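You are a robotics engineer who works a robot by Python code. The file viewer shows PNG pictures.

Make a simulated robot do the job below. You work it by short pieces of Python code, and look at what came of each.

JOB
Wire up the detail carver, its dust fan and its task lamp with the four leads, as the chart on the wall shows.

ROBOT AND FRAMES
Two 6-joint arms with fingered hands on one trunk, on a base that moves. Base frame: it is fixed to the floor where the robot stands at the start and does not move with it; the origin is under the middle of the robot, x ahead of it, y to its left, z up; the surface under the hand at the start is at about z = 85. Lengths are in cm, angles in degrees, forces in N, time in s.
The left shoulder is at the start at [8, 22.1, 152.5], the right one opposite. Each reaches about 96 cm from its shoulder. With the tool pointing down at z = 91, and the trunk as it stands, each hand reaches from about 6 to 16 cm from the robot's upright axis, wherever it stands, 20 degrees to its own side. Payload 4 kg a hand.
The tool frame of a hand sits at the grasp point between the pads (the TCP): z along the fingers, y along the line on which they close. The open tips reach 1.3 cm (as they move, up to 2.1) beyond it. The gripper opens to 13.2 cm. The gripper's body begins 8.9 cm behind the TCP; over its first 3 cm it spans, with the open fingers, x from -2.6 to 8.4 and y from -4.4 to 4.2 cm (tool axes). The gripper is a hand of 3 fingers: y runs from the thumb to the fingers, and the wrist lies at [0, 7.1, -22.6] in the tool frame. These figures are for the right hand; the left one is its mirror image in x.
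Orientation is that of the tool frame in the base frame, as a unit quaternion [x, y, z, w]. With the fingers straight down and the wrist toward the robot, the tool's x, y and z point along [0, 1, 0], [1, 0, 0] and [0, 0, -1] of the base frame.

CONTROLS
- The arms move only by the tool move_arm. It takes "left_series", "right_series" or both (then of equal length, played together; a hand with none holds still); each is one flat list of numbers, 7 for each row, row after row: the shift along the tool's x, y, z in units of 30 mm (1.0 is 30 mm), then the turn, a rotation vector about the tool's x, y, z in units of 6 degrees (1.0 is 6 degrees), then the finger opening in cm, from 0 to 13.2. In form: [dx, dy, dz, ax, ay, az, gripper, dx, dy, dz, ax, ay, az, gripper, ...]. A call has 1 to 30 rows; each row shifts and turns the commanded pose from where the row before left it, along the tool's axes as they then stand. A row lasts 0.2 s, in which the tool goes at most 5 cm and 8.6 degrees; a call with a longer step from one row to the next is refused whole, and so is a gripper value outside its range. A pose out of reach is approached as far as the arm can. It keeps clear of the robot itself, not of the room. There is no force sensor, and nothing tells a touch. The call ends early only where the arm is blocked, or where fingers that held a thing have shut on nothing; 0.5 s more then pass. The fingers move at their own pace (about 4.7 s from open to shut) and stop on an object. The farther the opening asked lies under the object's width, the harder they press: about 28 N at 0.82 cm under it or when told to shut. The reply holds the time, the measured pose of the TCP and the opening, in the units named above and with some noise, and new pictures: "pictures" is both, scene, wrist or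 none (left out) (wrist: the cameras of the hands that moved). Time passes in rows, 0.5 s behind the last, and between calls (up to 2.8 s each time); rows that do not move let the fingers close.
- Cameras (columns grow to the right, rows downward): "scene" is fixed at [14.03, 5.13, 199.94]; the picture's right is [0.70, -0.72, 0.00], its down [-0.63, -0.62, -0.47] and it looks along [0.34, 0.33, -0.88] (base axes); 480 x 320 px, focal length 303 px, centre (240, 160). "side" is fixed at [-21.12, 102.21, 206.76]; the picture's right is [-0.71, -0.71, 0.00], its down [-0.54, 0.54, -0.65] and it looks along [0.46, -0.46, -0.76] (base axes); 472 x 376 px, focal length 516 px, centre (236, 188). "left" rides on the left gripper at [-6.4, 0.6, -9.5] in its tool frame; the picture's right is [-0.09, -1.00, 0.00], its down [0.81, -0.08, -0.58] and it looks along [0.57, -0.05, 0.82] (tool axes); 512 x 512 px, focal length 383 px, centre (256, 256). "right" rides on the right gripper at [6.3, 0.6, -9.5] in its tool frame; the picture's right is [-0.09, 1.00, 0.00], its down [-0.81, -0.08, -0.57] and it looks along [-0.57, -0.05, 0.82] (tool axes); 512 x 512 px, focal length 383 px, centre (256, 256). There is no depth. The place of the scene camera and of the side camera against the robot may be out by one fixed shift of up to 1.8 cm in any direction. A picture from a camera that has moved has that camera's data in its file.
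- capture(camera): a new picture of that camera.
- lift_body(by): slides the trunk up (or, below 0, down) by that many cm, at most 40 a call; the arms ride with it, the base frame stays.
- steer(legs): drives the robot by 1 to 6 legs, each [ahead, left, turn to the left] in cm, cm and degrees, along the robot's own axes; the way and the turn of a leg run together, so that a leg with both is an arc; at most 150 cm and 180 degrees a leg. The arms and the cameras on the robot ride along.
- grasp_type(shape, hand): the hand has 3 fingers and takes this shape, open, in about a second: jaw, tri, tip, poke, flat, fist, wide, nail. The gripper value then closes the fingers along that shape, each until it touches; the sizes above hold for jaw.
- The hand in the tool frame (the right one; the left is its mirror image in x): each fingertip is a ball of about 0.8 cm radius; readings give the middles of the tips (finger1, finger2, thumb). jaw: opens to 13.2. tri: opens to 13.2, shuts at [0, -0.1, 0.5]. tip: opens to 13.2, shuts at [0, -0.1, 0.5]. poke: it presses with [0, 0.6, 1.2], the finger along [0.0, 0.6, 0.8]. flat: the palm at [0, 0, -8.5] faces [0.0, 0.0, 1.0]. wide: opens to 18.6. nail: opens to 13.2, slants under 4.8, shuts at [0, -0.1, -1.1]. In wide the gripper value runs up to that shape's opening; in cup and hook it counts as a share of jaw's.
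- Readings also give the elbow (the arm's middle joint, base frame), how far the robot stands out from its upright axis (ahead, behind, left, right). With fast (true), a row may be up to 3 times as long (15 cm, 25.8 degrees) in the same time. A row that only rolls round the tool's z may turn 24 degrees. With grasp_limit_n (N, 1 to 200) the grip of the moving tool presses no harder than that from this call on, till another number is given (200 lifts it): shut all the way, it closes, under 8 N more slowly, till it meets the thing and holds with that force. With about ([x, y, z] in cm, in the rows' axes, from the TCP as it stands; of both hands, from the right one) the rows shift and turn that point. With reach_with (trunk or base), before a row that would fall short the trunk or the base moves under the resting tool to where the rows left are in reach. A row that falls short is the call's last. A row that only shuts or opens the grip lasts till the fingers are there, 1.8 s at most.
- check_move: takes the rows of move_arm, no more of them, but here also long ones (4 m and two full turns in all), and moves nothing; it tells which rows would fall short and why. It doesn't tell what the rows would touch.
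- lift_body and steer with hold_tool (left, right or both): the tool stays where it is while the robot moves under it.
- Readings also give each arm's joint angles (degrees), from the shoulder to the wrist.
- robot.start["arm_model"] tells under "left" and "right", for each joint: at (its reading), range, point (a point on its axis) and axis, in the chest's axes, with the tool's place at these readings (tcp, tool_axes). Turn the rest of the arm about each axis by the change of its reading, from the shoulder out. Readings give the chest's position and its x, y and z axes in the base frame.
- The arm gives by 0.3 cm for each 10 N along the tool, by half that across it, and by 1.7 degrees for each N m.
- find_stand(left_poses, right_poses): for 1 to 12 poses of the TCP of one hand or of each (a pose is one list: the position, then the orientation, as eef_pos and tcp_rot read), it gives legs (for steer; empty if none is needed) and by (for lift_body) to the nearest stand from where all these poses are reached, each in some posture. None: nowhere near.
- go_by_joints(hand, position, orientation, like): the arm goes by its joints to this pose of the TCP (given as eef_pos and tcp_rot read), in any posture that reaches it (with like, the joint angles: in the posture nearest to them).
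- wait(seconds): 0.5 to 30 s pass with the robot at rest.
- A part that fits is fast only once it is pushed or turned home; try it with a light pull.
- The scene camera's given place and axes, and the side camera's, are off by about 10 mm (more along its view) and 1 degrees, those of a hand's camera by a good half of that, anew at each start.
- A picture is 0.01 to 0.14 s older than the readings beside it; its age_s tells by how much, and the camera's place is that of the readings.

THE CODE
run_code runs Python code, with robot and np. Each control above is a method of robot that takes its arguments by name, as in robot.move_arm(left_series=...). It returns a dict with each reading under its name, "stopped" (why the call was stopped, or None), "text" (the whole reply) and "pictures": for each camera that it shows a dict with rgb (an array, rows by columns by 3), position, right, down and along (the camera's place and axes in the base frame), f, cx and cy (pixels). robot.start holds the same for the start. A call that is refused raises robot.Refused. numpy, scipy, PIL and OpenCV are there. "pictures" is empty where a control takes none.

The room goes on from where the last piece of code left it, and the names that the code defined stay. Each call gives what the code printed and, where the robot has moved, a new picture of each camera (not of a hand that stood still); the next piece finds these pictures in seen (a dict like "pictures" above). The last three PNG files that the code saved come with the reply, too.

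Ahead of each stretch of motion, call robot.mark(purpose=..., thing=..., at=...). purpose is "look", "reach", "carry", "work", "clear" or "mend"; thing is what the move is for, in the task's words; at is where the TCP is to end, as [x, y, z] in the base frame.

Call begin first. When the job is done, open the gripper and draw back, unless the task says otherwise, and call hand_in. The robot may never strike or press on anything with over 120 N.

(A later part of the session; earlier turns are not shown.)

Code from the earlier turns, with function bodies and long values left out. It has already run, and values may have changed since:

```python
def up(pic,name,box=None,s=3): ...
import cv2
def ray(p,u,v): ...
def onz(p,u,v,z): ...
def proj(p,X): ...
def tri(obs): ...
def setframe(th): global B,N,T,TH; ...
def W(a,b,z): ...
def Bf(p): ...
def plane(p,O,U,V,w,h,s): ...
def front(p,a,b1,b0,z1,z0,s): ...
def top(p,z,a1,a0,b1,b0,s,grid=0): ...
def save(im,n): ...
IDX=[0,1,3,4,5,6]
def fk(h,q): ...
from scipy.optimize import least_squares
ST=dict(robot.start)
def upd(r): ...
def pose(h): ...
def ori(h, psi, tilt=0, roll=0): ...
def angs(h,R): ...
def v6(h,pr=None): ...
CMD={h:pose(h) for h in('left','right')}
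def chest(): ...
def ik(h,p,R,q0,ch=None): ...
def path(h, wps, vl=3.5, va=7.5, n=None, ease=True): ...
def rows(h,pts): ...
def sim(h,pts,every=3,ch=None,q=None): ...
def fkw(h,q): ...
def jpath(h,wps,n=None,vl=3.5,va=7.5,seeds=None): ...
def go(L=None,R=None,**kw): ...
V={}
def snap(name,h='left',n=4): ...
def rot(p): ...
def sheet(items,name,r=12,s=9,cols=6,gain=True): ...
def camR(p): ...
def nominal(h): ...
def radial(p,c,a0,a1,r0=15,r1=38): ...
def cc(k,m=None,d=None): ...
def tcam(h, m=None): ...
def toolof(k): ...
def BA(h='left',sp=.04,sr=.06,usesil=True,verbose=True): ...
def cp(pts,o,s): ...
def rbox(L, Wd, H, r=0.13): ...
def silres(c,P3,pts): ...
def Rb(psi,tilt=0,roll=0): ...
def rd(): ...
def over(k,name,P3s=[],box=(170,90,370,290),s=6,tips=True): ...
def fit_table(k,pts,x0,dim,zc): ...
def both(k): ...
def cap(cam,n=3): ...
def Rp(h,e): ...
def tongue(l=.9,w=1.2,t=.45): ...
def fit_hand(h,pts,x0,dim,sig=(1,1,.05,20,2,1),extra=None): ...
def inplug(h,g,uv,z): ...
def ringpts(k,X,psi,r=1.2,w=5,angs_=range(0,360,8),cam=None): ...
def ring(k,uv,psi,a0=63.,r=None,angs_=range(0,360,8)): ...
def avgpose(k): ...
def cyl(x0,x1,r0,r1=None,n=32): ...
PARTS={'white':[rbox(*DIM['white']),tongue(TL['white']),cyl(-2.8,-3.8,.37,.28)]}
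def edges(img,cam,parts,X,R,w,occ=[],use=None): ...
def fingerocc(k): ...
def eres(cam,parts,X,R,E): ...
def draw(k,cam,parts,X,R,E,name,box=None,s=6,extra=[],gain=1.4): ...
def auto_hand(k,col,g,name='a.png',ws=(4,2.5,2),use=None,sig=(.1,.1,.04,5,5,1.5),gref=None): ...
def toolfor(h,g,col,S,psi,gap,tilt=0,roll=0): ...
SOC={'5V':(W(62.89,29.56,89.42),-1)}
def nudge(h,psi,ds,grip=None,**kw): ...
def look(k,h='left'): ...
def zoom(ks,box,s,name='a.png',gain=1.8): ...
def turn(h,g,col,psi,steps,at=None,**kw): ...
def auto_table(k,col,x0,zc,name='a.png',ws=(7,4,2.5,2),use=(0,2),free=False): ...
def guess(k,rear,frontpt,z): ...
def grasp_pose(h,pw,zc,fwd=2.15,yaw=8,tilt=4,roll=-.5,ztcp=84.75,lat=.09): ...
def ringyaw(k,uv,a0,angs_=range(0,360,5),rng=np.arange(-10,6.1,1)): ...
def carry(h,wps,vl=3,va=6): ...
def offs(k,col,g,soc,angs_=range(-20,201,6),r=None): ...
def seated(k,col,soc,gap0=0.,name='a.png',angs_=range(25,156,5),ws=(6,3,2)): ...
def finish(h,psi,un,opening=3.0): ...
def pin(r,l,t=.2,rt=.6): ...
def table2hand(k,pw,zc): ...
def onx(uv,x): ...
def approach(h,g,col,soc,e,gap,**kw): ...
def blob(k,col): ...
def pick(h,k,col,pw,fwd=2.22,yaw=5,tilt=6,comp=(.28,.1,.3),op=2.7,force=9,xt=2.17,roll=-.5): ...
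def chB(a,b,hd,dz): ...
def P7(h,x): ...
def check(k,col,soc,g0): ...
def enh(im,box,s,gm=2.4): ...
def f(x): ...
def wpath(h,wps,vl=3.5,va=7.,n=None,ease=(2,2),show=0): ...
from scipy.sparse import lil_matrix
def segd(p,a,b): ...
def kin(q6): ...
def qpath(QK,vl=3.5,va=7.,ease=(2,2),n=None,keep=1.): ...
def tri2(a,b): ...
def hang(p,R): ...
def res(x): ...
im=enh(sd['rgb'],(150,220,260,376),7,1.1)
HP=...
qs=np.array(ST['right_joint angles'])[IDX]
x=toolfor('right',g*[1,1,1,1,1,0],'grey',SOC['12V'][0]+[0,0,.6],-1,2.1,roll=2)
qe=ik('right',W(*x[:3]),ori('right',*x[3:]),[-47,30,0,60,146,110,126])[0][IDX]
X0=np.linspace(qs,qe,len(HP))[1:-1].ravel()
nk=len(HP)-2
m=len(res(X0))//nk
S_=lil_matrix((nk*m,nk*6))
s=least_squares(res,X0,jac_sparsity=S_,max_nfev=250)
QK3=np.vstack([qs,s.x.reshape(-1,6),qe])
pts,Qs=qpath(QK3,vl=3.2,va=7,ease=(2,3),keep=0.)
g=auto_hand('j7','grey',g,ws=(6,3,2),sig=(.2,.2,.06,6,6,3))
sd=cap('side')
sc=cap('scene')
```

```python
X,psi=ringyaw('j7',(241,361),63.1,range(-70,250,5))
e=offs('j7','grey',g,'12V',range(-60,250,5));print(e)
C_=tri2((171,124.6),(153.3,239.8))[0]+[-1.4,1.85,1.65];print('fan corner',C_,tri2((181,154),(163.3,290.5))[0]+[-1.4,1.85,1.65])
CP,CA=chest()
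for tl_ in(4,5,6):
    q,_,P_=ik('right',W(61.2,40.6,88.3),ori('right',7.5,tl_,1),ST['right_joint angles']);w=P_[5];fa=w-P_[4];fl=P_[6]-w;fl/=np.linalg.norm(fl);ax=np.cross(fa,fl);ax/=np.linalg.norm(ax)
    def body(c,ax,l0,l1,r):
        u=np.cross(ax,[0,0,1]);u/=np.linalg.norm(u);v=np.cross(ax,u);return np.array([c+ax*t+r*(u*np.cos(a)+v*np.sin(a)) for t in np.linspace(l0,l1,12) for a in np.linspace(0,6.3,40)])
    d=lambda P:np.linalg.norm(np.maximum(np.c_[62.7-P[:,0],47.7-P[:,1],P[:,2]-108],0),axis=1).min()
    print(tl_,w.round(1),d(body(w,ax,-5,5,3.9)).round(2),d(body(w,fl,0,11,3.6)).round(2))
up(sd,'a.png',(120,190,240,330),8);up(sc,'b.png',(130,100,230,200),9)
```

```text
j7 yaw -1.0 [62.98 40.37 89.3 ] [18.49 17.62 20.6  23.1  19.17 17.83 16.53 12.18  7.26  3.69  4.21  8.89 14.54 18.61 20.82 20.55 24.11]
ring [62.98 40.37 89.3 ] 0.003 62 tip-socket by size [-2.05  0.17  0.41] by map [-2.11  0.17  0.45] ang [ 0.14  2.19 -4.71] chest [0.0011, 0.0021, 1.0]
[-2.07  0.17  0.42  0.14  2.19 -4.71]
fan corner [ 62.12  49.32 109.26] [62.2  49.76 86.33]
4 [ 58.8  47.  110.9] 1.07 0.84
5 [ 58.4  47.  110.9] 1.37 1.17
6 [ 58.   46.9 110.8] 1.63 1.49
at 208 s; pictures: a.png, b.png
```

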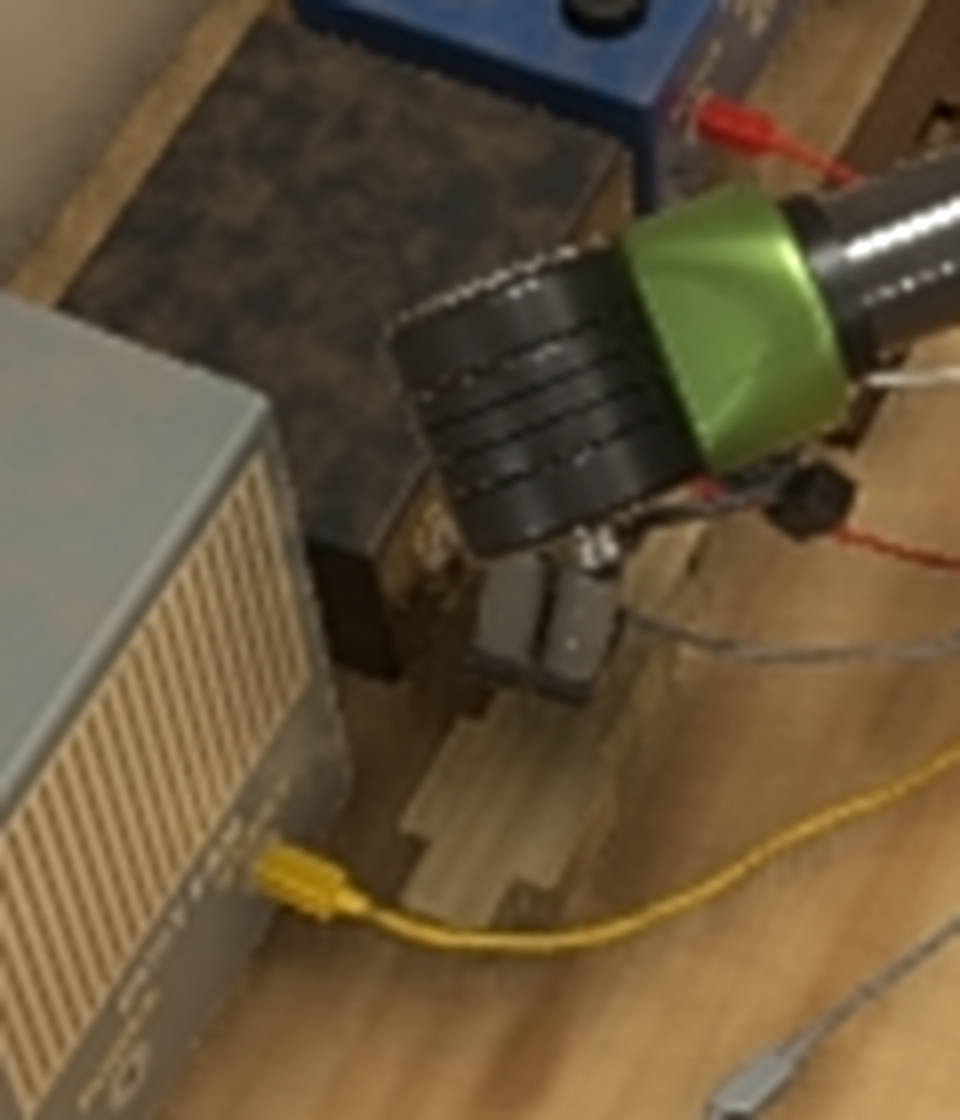

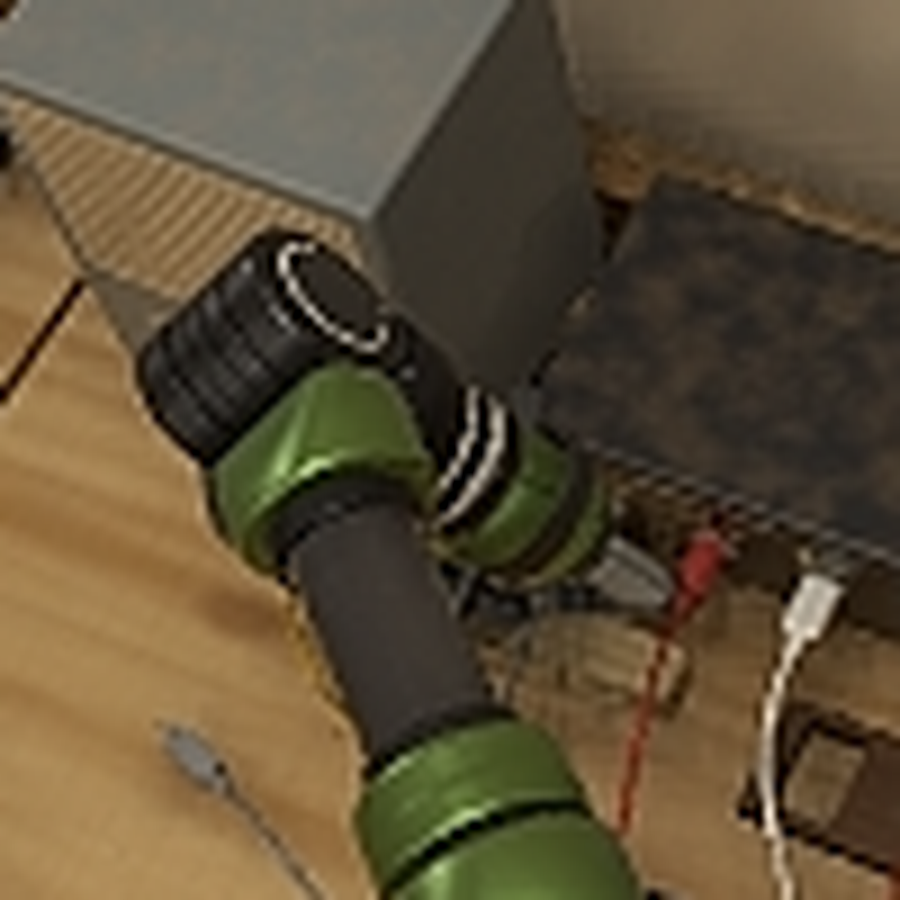

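```python
SOC['12V']=(W(63.0,40.38,89.3),-.8)
e[5]=1.;e[2]-=.12;e[4]=1.6;e[3]=-.4;e[1]-=.03
approach('right',g,'grey','12V',e,.27,grasp_limit_n=12);look('j8','right')
g=auto_hand('j8','grey',g);e=offs('j8','grey',g,'12V',range(-30,211,5));print(e)
```

```text
right cmd [59.77 40.54 88.72  7.97  4.79  0.28] meas [59.71 40.34 88.38  7.99  5.17 -0.18] grip 0.68 q [-46.9  33.8  51.6 145.2 106.7 126.9] 
  tips [[1.23, 1.02, -1.15], [-1.24, 1.18, -0.93], [0.09, -1.22, -1.3]]
j8 avg [59.74 40.38 88.34  7.97  5.1  -0.18] minus cmd [-0.03 -0.16 -0.37 -0.    0.31 -0.45]
inhand [-2.1  -0.31 -0.85 -8.12 -4.74 -7.3 ] tip [-3.02 -0.45 -0.77] n 96 med 0.25
ring [62.92 40.37 89.24] 0.003 46 tip-socket by size [-0.2  -0.03  0.13] by map [-0.23 -0.03  0.15] ang [ 0.67  0.33 -6.75] chest [0.0012, 0.0024, 1.0]
[-0.21 -0.03  0.14  0.67  0.33 -6.75]
at 209 s; pictures: scene, right, side, a.png
```

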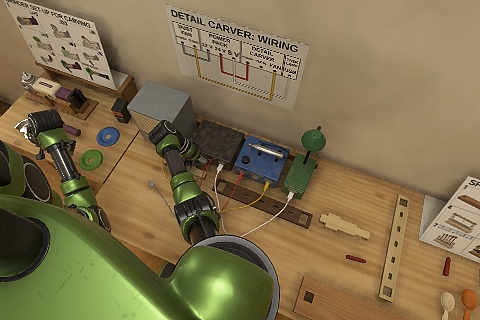

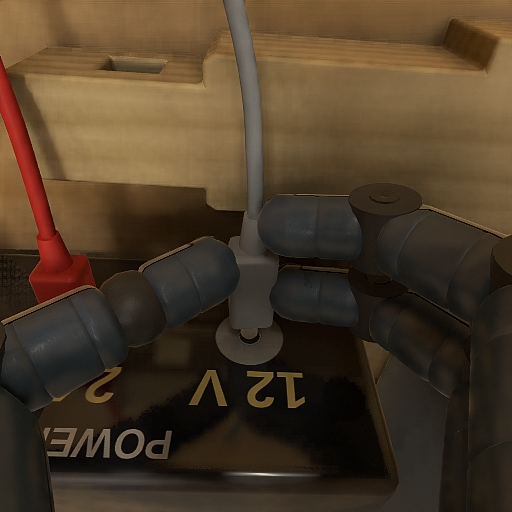

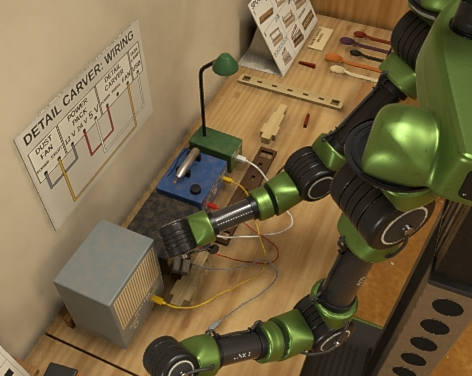

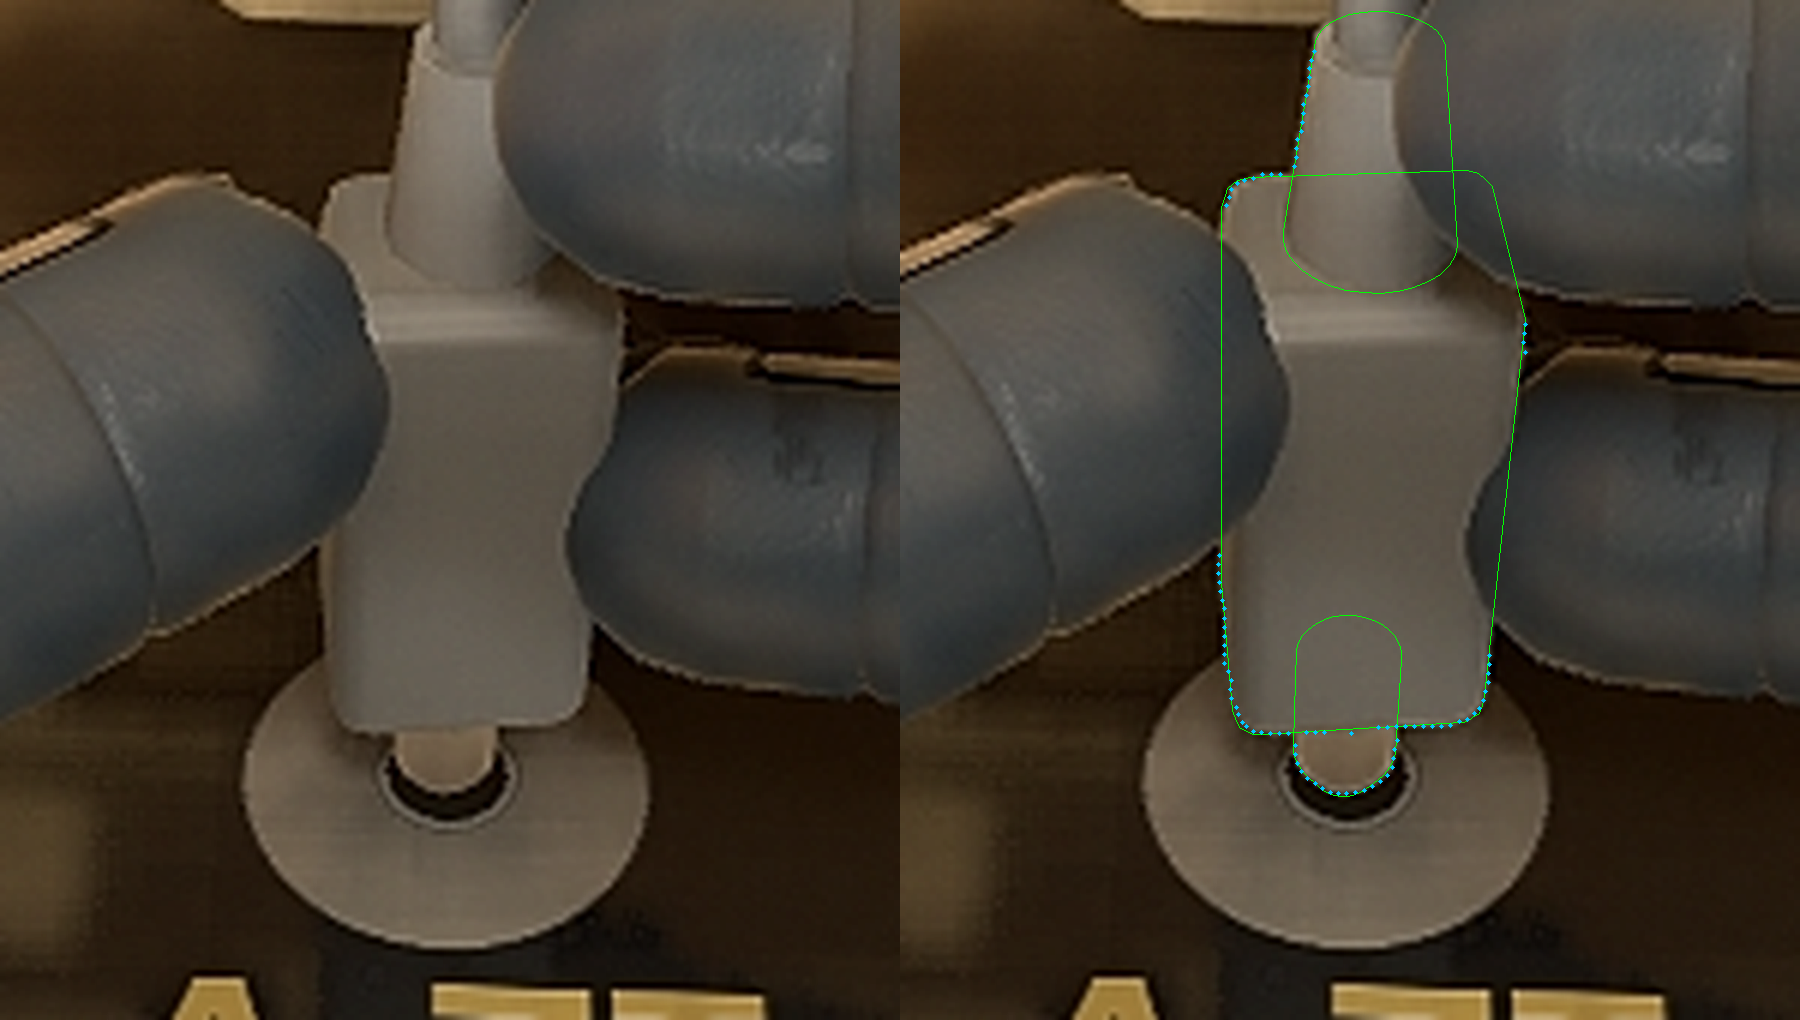

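```python
robot.mark(purpose='work',thing='grey plug into the power pack 12 V socket',at=[float(v) for v in CMD['right'][0]+Rb(-.8)[:,0]*1.2])
nudge('right',-.8,[(.12,.03,0),(.35,.04,0),(.6,.05,0),(.9,.05,0)]);look('j9','right')
g=auto_hand('j9','grey',g,use=(0,2),ws=(6,3,2));e=offs('j9','grey',g,'12V',range(0,181,5));print(e,e[0]+e[2])
```

```text
right cmd [60.67 40.58 88.72  7.97  4.79  0.28] meas [60.39 40.41 88.21  8.    5.03 -0.27] grip 0.68 q [-46.5  35.3  48.6 145.3 105.4 127.2] 
  tips [[1.23, 1.13, -1.09], [-1.17, 1.05, -1.02], [0.09, -1.22, -1.3]]
j9 avg [60.31 40.39 88.19  8.01  4.96 -0.29] minus cmd [-0.36 -0.19 -0.53  0.04  0.17 -0.57]
inhand [-2.06 -0.33 -0.94 -8.48 -1.4  -7.84] tip [-2.99 -0.47 -0.91] n 77 med 0.2
ring [62.91 40.35 89.26] 0.003 36 tip-socket by size [ 0.33 -0.01  0.1 ] by map [ 0.3  -0.01  0.13] ang [ 0.31  3.54 -7.4 ] chest [-0.0001, 0.0018, 1.0]
[ 0.32 -0.01  0.11  0.31  3.54 -7.4 ] 0.43435461670506914
at 210 s; pictures: scene, right, side, a.png
```

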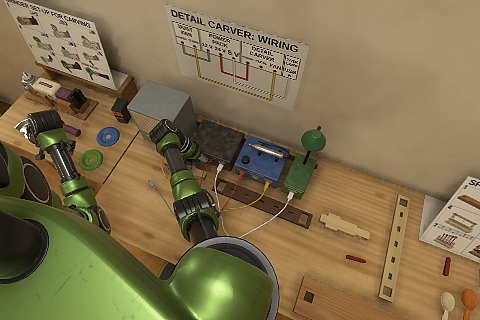

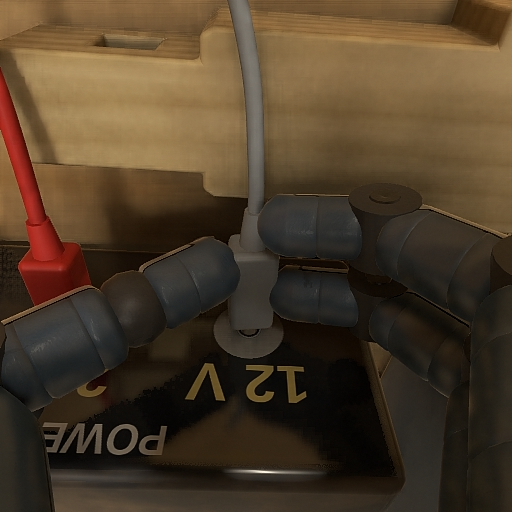

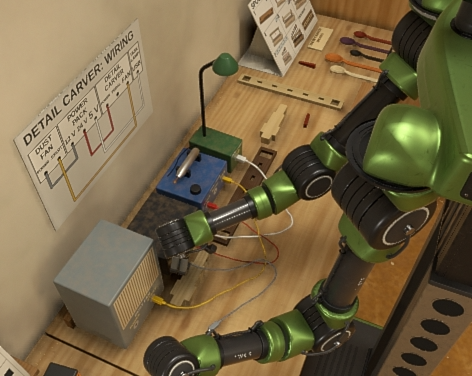

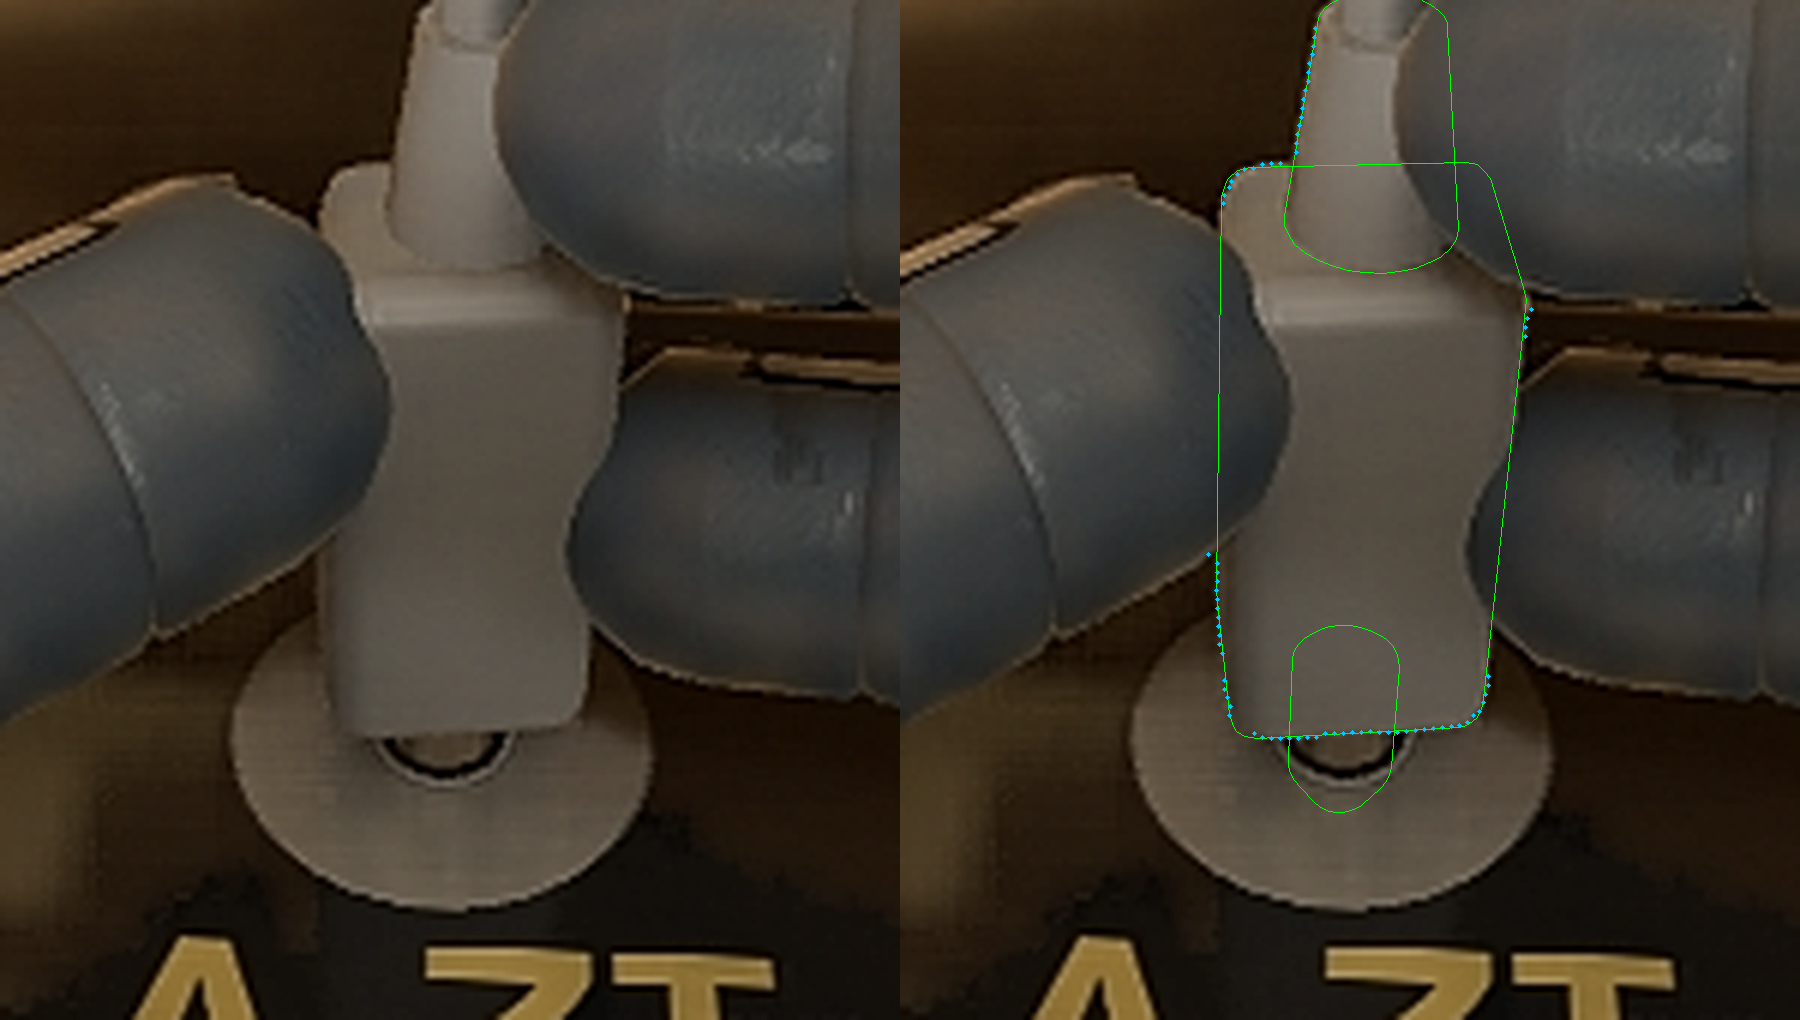

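```python
nudge('right',-.8,[(.15,0,.12),(.45,0,.18),(.75,0,.21),(.98,0,.22)]);look('j10','right')
g=auto_hand('j10','grey',g,use=(0,2),ws=(6,3,2),sig=(.3,.3,.1,6,6,3));e=offs('j10','grey',g,'12V',range(20,161,5));print(e,e[0]+e[2])
```

```text
right cmd [61.65 40.57 88.94  7.97  4.79  0.28] meas [61.08 40.45 88.48  8.    5.   -0.38] grip 0.69 q [-45.9  36.7  46.5 145.2 104.5 126.9] 
  tips [[1.23, 1.13, -1.09], [-1.27, 1.25, -1.0], [0.09, -1.22, -1.3]]
j10 avg [61.04 40.45 88.39  8.04  4.92 -0.39] minus cmd [-0.61 -0.12 -0.55  0.07  0.13 -0.67]
inhand [-2.13 -0.27 -1.11 -6.86  2.56 -9.75] tip [-3.06 -0.38 -1.15] n 60 med 0.32
ring [62.93 40.42 89.22] 0.002 24 tip-socket by size [1.09 0.09 0.58] by map [1.09 0.09 0.58] ang [ 1.94  7.5  -9.54] chest [-0.001, 0.0016, 1.0]
[ 1.09  0.09  0.58  1.94  7.5  -9.54] 1.6691104553590121
at 211 s; pictures: scene, right, side, a.png
```

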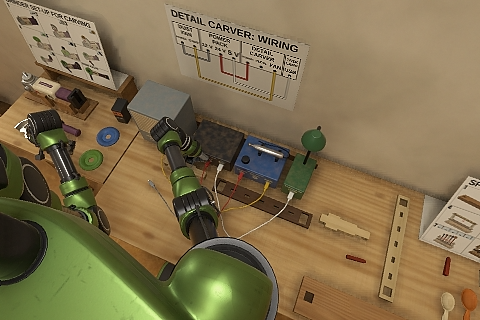

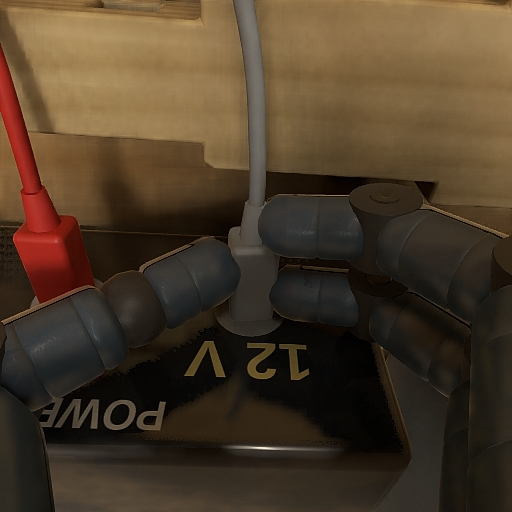

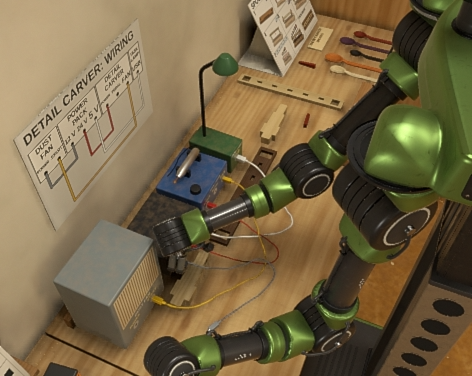

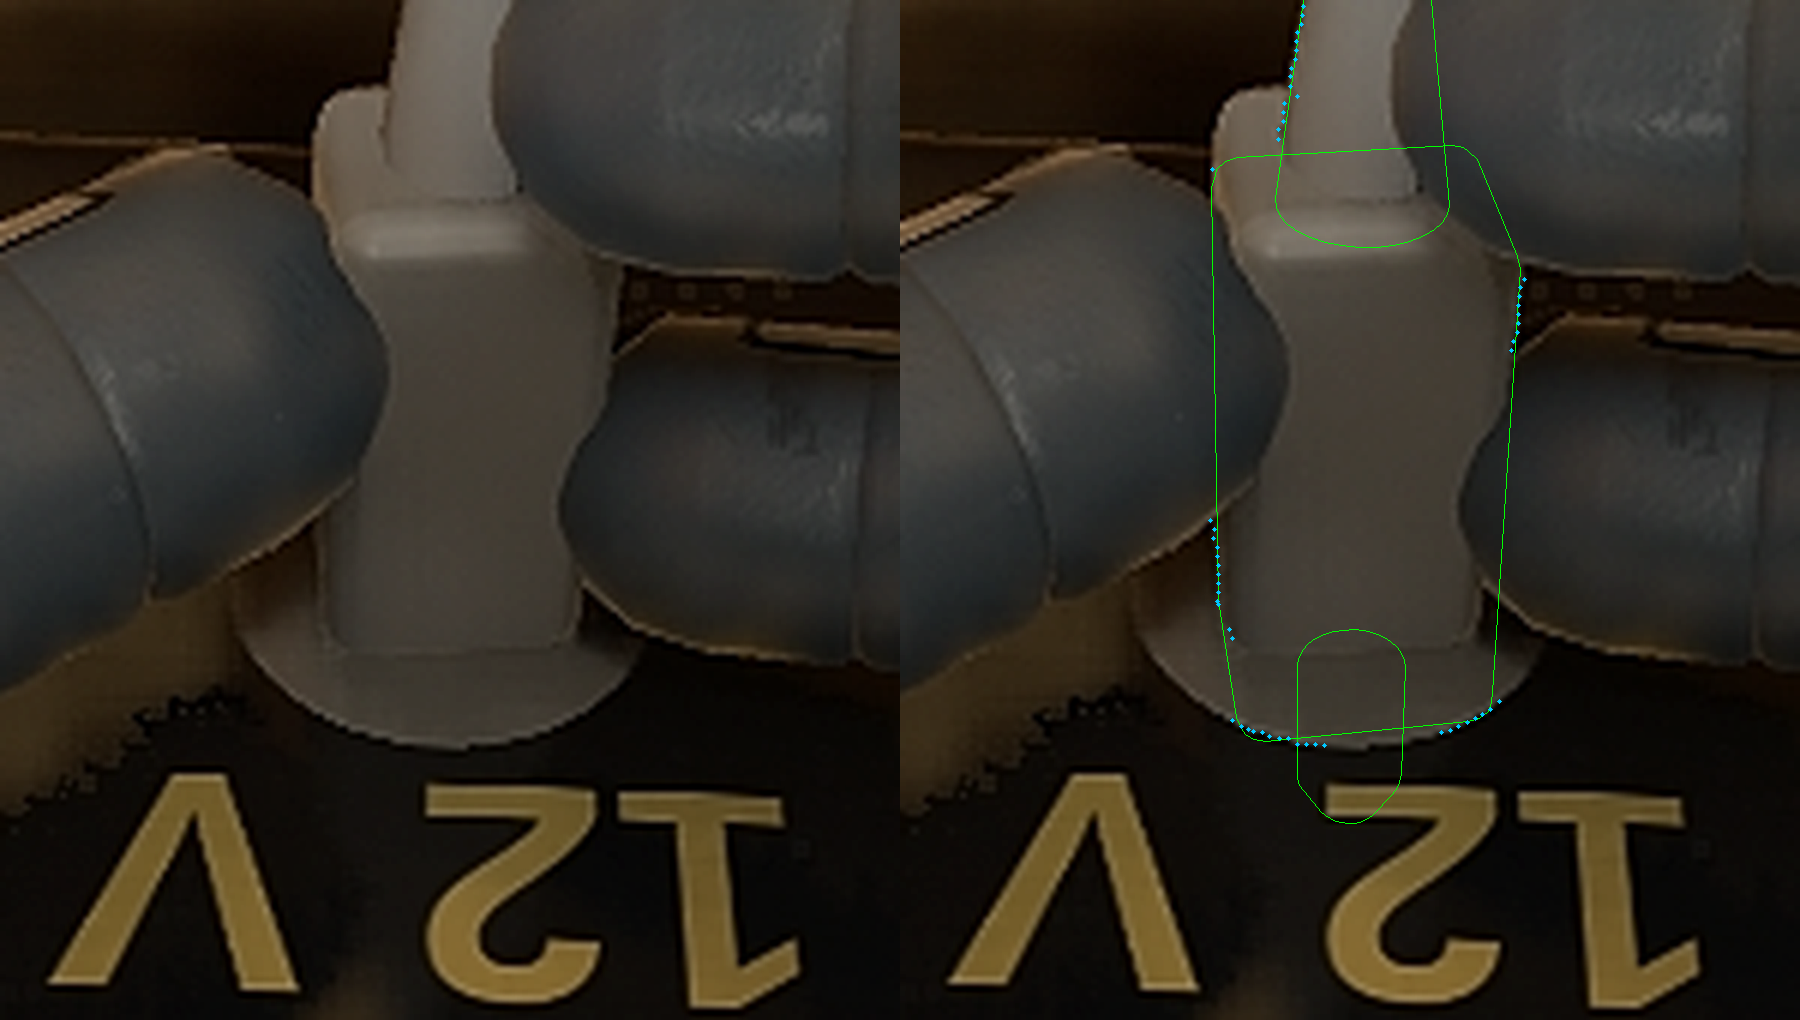

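```python
k='j10';V[k+'x']=dict(V[k]);V[k+'x']['rgb']=np.clip(V[k]['rgb']*3.,0,255).astype(np.uint8)
g=auto_hand(k+'x','grey',np.array([-1.8,-.27,-.86,-8,-4.8,-8.5]),use=(0,2),ws=(4,2.5,2),sig=(.3,.3,.1,6,6,3));e=offs(k,'grey',g,'12V',range(20,161,5));print(e,e[0]+e[2])
draw(k+'x',tcam('right'),PARTS['grey'],g[:3],Rp('right',g[3:]),[],'a.png',gain=1)
```

```text
inhand [-1.78 -0.29 -0.83 -8.54 -5.83 -8.54] tip [-2.7  -0.42 -0.74] n 84 med 0.2
ring [62.93 40.42 89.22] 0.002 24 tip-socket by size [ 0.78 -0.01  0.14] by map [ 0.78 -0.01  0.14] ang [ 0.3  -0.91 -8.19] chest [-0.001, 0.0016, 1.0]
[ 0.78 -0.01  0.14  0.3  -0.91 -8.19] 0.9124817716293364
at 211 s; pictures: a.png
```

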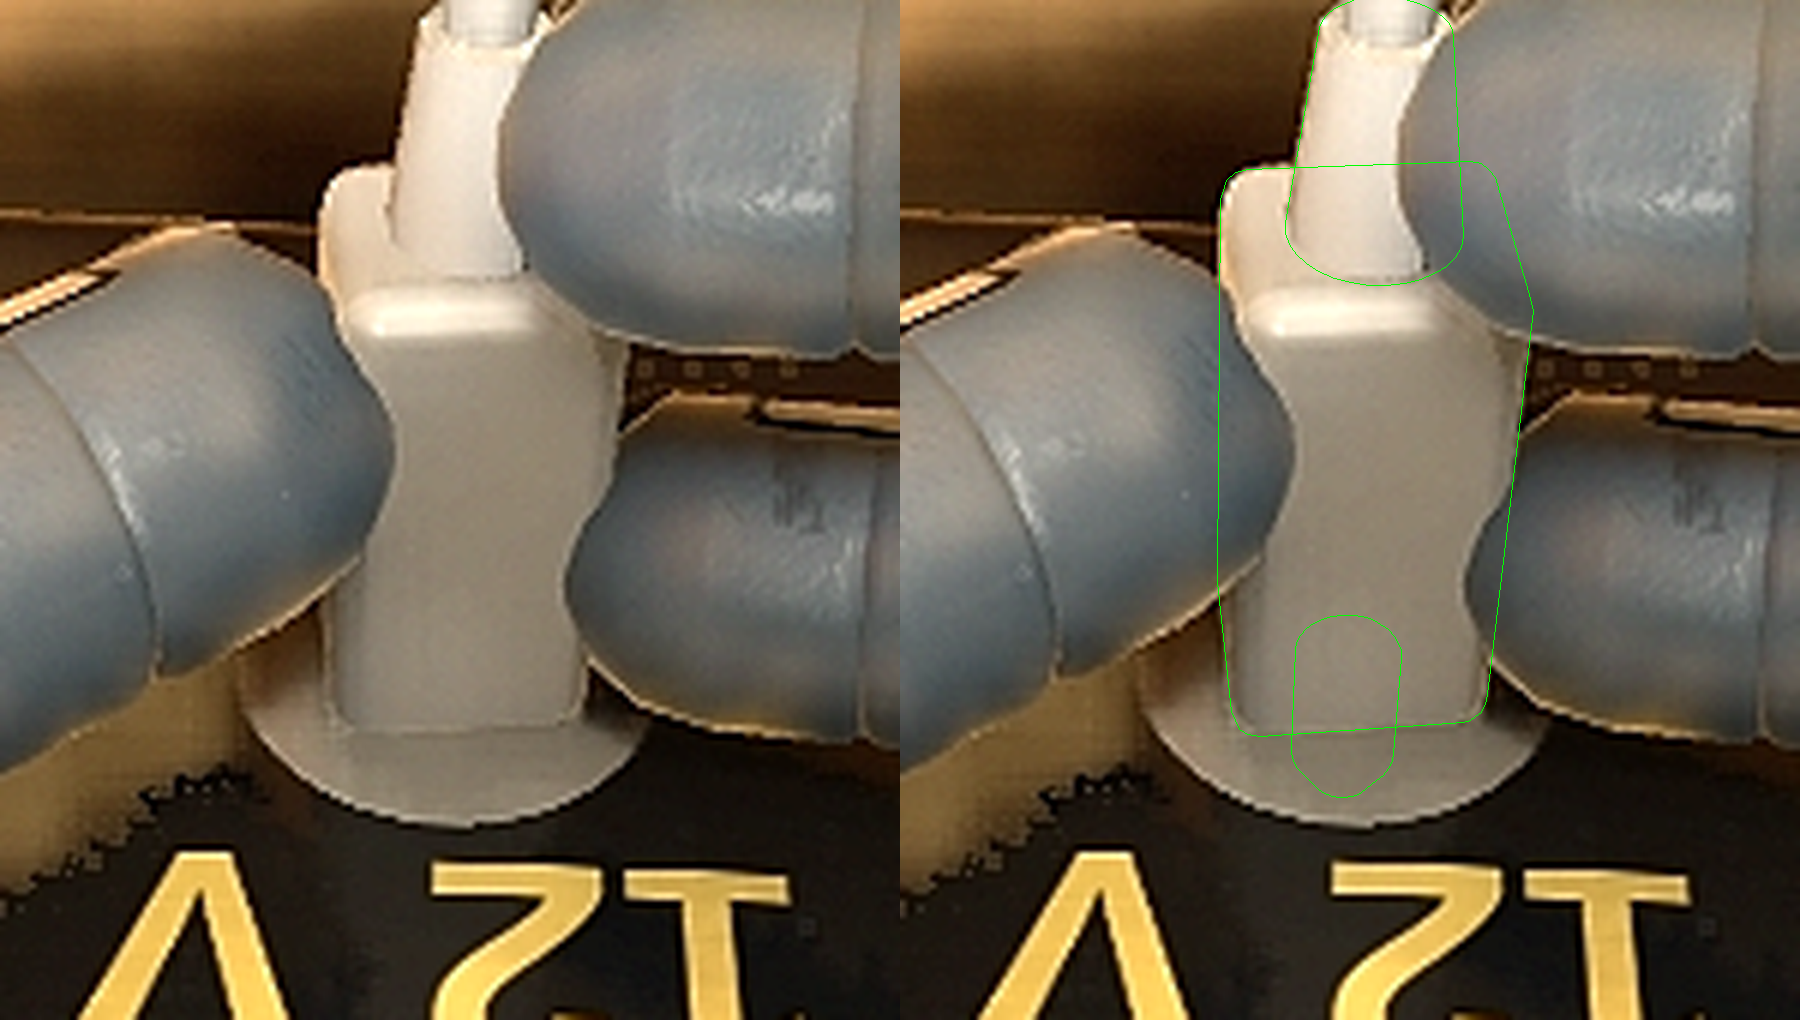

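```python
finish('right',-.8,(-.62,0,-.06),opening=2.1);look('j11','right')
V['j11']['rgb']=np.clip(V['j11']['rgb']*1.6,0,255).astype(np.uint8)
gg=auto_hand('j11','grey',g,'a.png',ws=(6,3,2),use=(0,2),sig=(1,1,1,10,10,10));e=offs('j11','grey',gg,'12V',range(0,181,5));print(e,e[0]+e[2])
```

```text
right cmd [61.03 40.57 88.88  7.97  4.79  0.28] meas [61.03 40.32 88.48  7.88  5.17 -0.18] grip 0.67 q [-46.1  35.9  48.2 145.2 105.  126.9] 
  tips [[1.23, 1.13, -1.09], [-1.27, 1.25, -1.0], [0.09, -1.22, -1.3]]
right cmd [60.76 40.58 88.88  7.97  4.79  0.28] meas [60.82 40.49 88.48  7.88  5.17 -0.18] grip 0.68 q [-46.2  35.6  48.6 145.2 105.3 127. ] 
  tips [[1.23, 1.13, -1.09], [-1.27, 1.25, -1.0], [-0.1, -1.28, -1.26]]
pull chest [0.0013, 0.0024, 1.0]
right cmd [60.96 40.57 88.88  7.97  4.79  0.28] meas [61.02 40.45 88.48  7.88  5.06 -0.15] grip 2.14 q [-46.1  36.   48.  145.2 105.1 127. ] 
  tips [[1.18, 1.75, -1.05], [-1.22, 1.78, -1.06], [-0.04, -2.0, -1.14]]
free chest [0.0013, 0.0024, 1.0]
j11 avg [61.01 40.43 88.44  7.88  5.04 -0.16] minus cmd [ 0.05 -0.15 -0.44 -0.09  0.25 -0.44]
inhand [-1.79 -0.32 -0.81 -8.52 -5.06 -8.83] tip [-2.71 -0.46 -0.73] n 184 med 0.18
ring [62.95 40.36 89.25] 0.003 36 tip-socket by size [ 0.73 -0.01  0.16] by map [ 0.73 -0.01  0.16] ang [ 0.17 -0.05 -8.24] chest [0.0013, 0.0024, 1.0]
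[ 0.73 -0.01  0.16  0.17 -0.05 -8.24] 0.8913940061418009
at 214 s; pictures: scene, right, side, a.png
```

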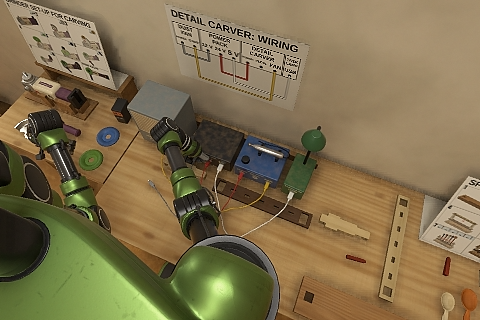

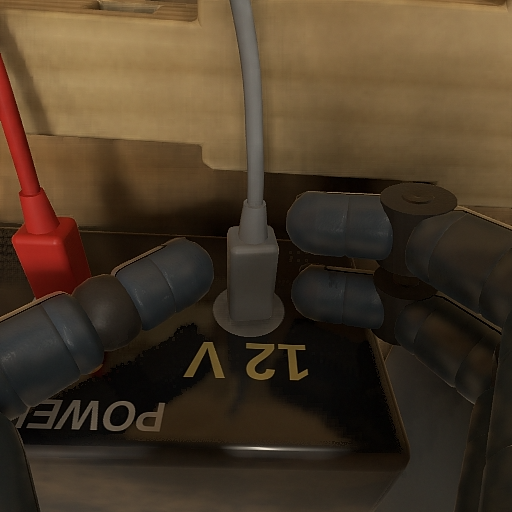

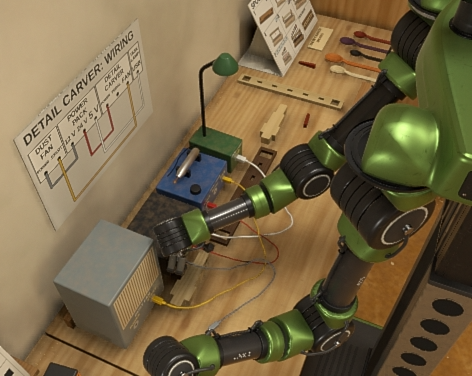

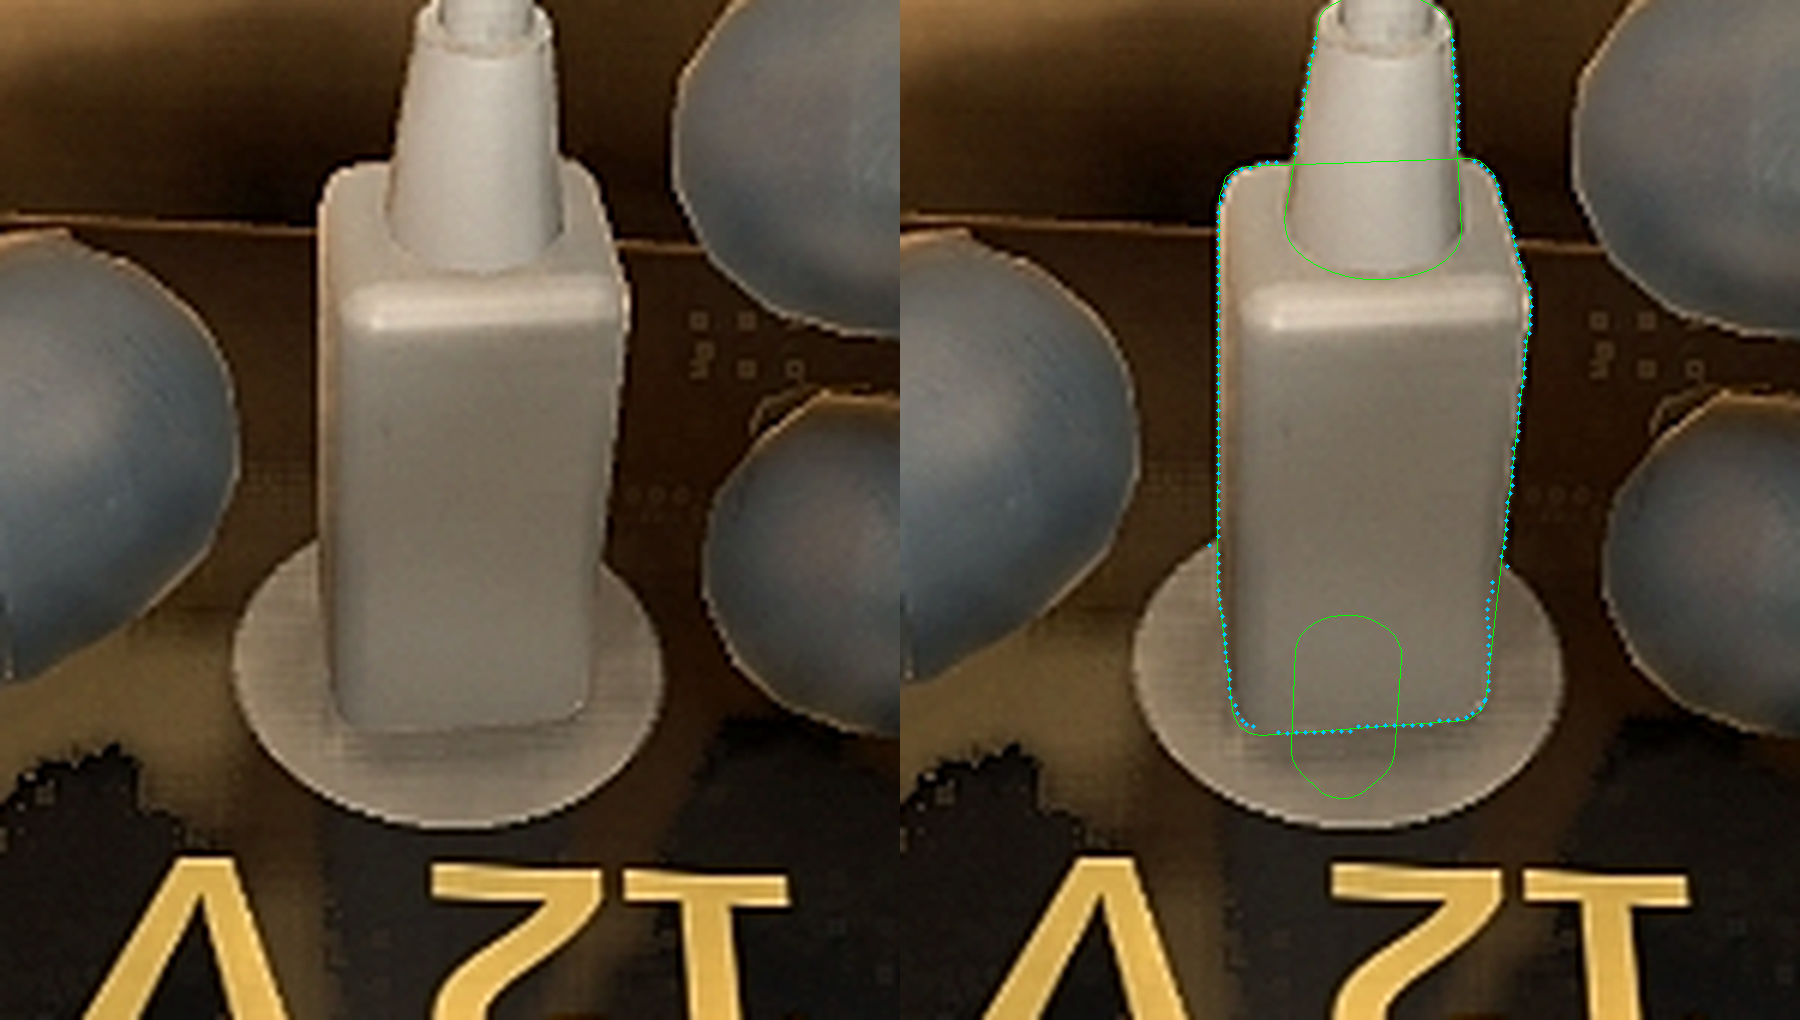

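```python
CP,CA=chest()
sd=cap('side');sc=cap('scene');save(np.hstack([top(sc,85.9,56,38,62,42,40,2),top(sd,85.9,56,38,62,42,40,2)]),'b.png')
for dz in(0,4,6,8,10,12):
    out=[]
    for x_ in([45.7,52.2,84.7,63,8,-.5],[45.7,52.2,87.6,63,8,-.5],[48,55,91,45,8,-3],[58,61.5,88.8,-10,7,0],[62,61.5,88.3,-10,7,0]):
        q,e_,_=ik('left',W(*x_[:3]),ori('left',*x_[3:]),[0,0,0,90,-30,-100,-40],(CP+[0,0,dz],CA));out.append((q[3].round(),q[5].round(),round(e_,1)))
    print(dz,np.array(out).tolist())
x0=v6('right',CMD['right'])
pr=path('right',[np.r_[x0+[-1,0,3,0,1,1],2.1],[55,37,96,20,18,6,5],[45,12,100,25,18,4,7],[40,-2,100,15,15,0,7]],vl=4);sim('right',pr,2)
```

```text
0 [[100.0, -115.0, 4.6], [106.0, -115.0, 6.3], [112.0, -115.0, 3.0], [101.0, -81.0, 0.0], [93.0, -80.0, 0.0]]
4 [[93.0, -115.0, 2.2], [98.0, -115.0, 4.0], [106.0, -115.0, 0.9], [94.0, -75.0, 0.0], [86.0, -74.0, 0.0]]
6 [[89.0, -115.0, 0.9], [94.0, -115.0, 2.8], [102.0, -114.0, 0.0], [91.0, -73.0, 0.0], [82.0, -72.0, 0.0]]
8 [[85.0, -114.0, 0.0], [90.0, -115.0, 1.5], [99.0, -112.0, 0.0], [87.0, -70.0, 0.0], [78.0, -69.0, 0.0]]
10 [[80.0, -111.0, 0.0], [87.0, -115.0, 0.2], [95.0, -109.0, 0.0], [83.0, -67.0, 0.0], [74.0, -66.0, 0.0]]
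12 [[75.0, -107.0, 0.0], [82.0, -112.0, 0.0], [91.0, -106.0, 0.0], [78.0, -64.0, 0.0], [69.0, -63.0, 0.0]]
0 [60.4 40.6 90.7  8.   5.2  0.8] q [-46.  35.  54. 145. 108. 124.] e0.00 elb [ 34.  22. 118.] wr [ 57.  47. 113.]
2 [57.2 39.1 94.6 14.5 13.4  4.4] q [-48.  21.  83. 141. 110. 116.] e0.00 elb [ 28.  17. 113.] wr [ 51.  43. 117.]
4 [53.1 34.3 97.  21.5 18.   5.9] q [-48.   8. 104. 140. 108. 108.] e0.00 elb [ 23.  11. 110.] wr [ 45.  36. 119.]
6 [50.2 27.3 98.6 23.5 18.   5.5] q [-44.  -2. 118. 139. 108. 100.] e0.00 elb [ 18.   6. 109.] wr [ 42.  29. 121.]
8 [47.7 20.1 99.6 24.6 18.   4.9] q [-37. -12. 130. 141. 105.  93.] e0.00 elb [ 13.   2. 109.] wr [ 39.  22. 122.]
10 [ 45.3  12.7 100.   25.   18.    4.1] q [-26. -22. 138. 143.  97.  86.] e0.00 elb [  7.   0. 110.] wr [ 37.  15. 122.]
12 [ 42.6   5.5 100.   22.2  17.1   2.5] q [-12. -30. 142. 146.  89.  79.] e0.00 elb [  2.   2. 112.] wr [ 34.   9. 122.]
14 [ 40.4  -0.7 100.   16.3  15.4   0.5] q [  2. -33. 144. 147.  84.  72.] e0.00 elb [ -0.   6. 113.] wr [ 33.   4. 122.]
15 [ 40.  -2. 100.  15.  15.   0.] q [  6. -33. 144. 148.  83.  71.] e0.00 elb [ -1.   7. 113.] wr [ 33.   3. 122.]
at 214 s; pictures: b.png
```

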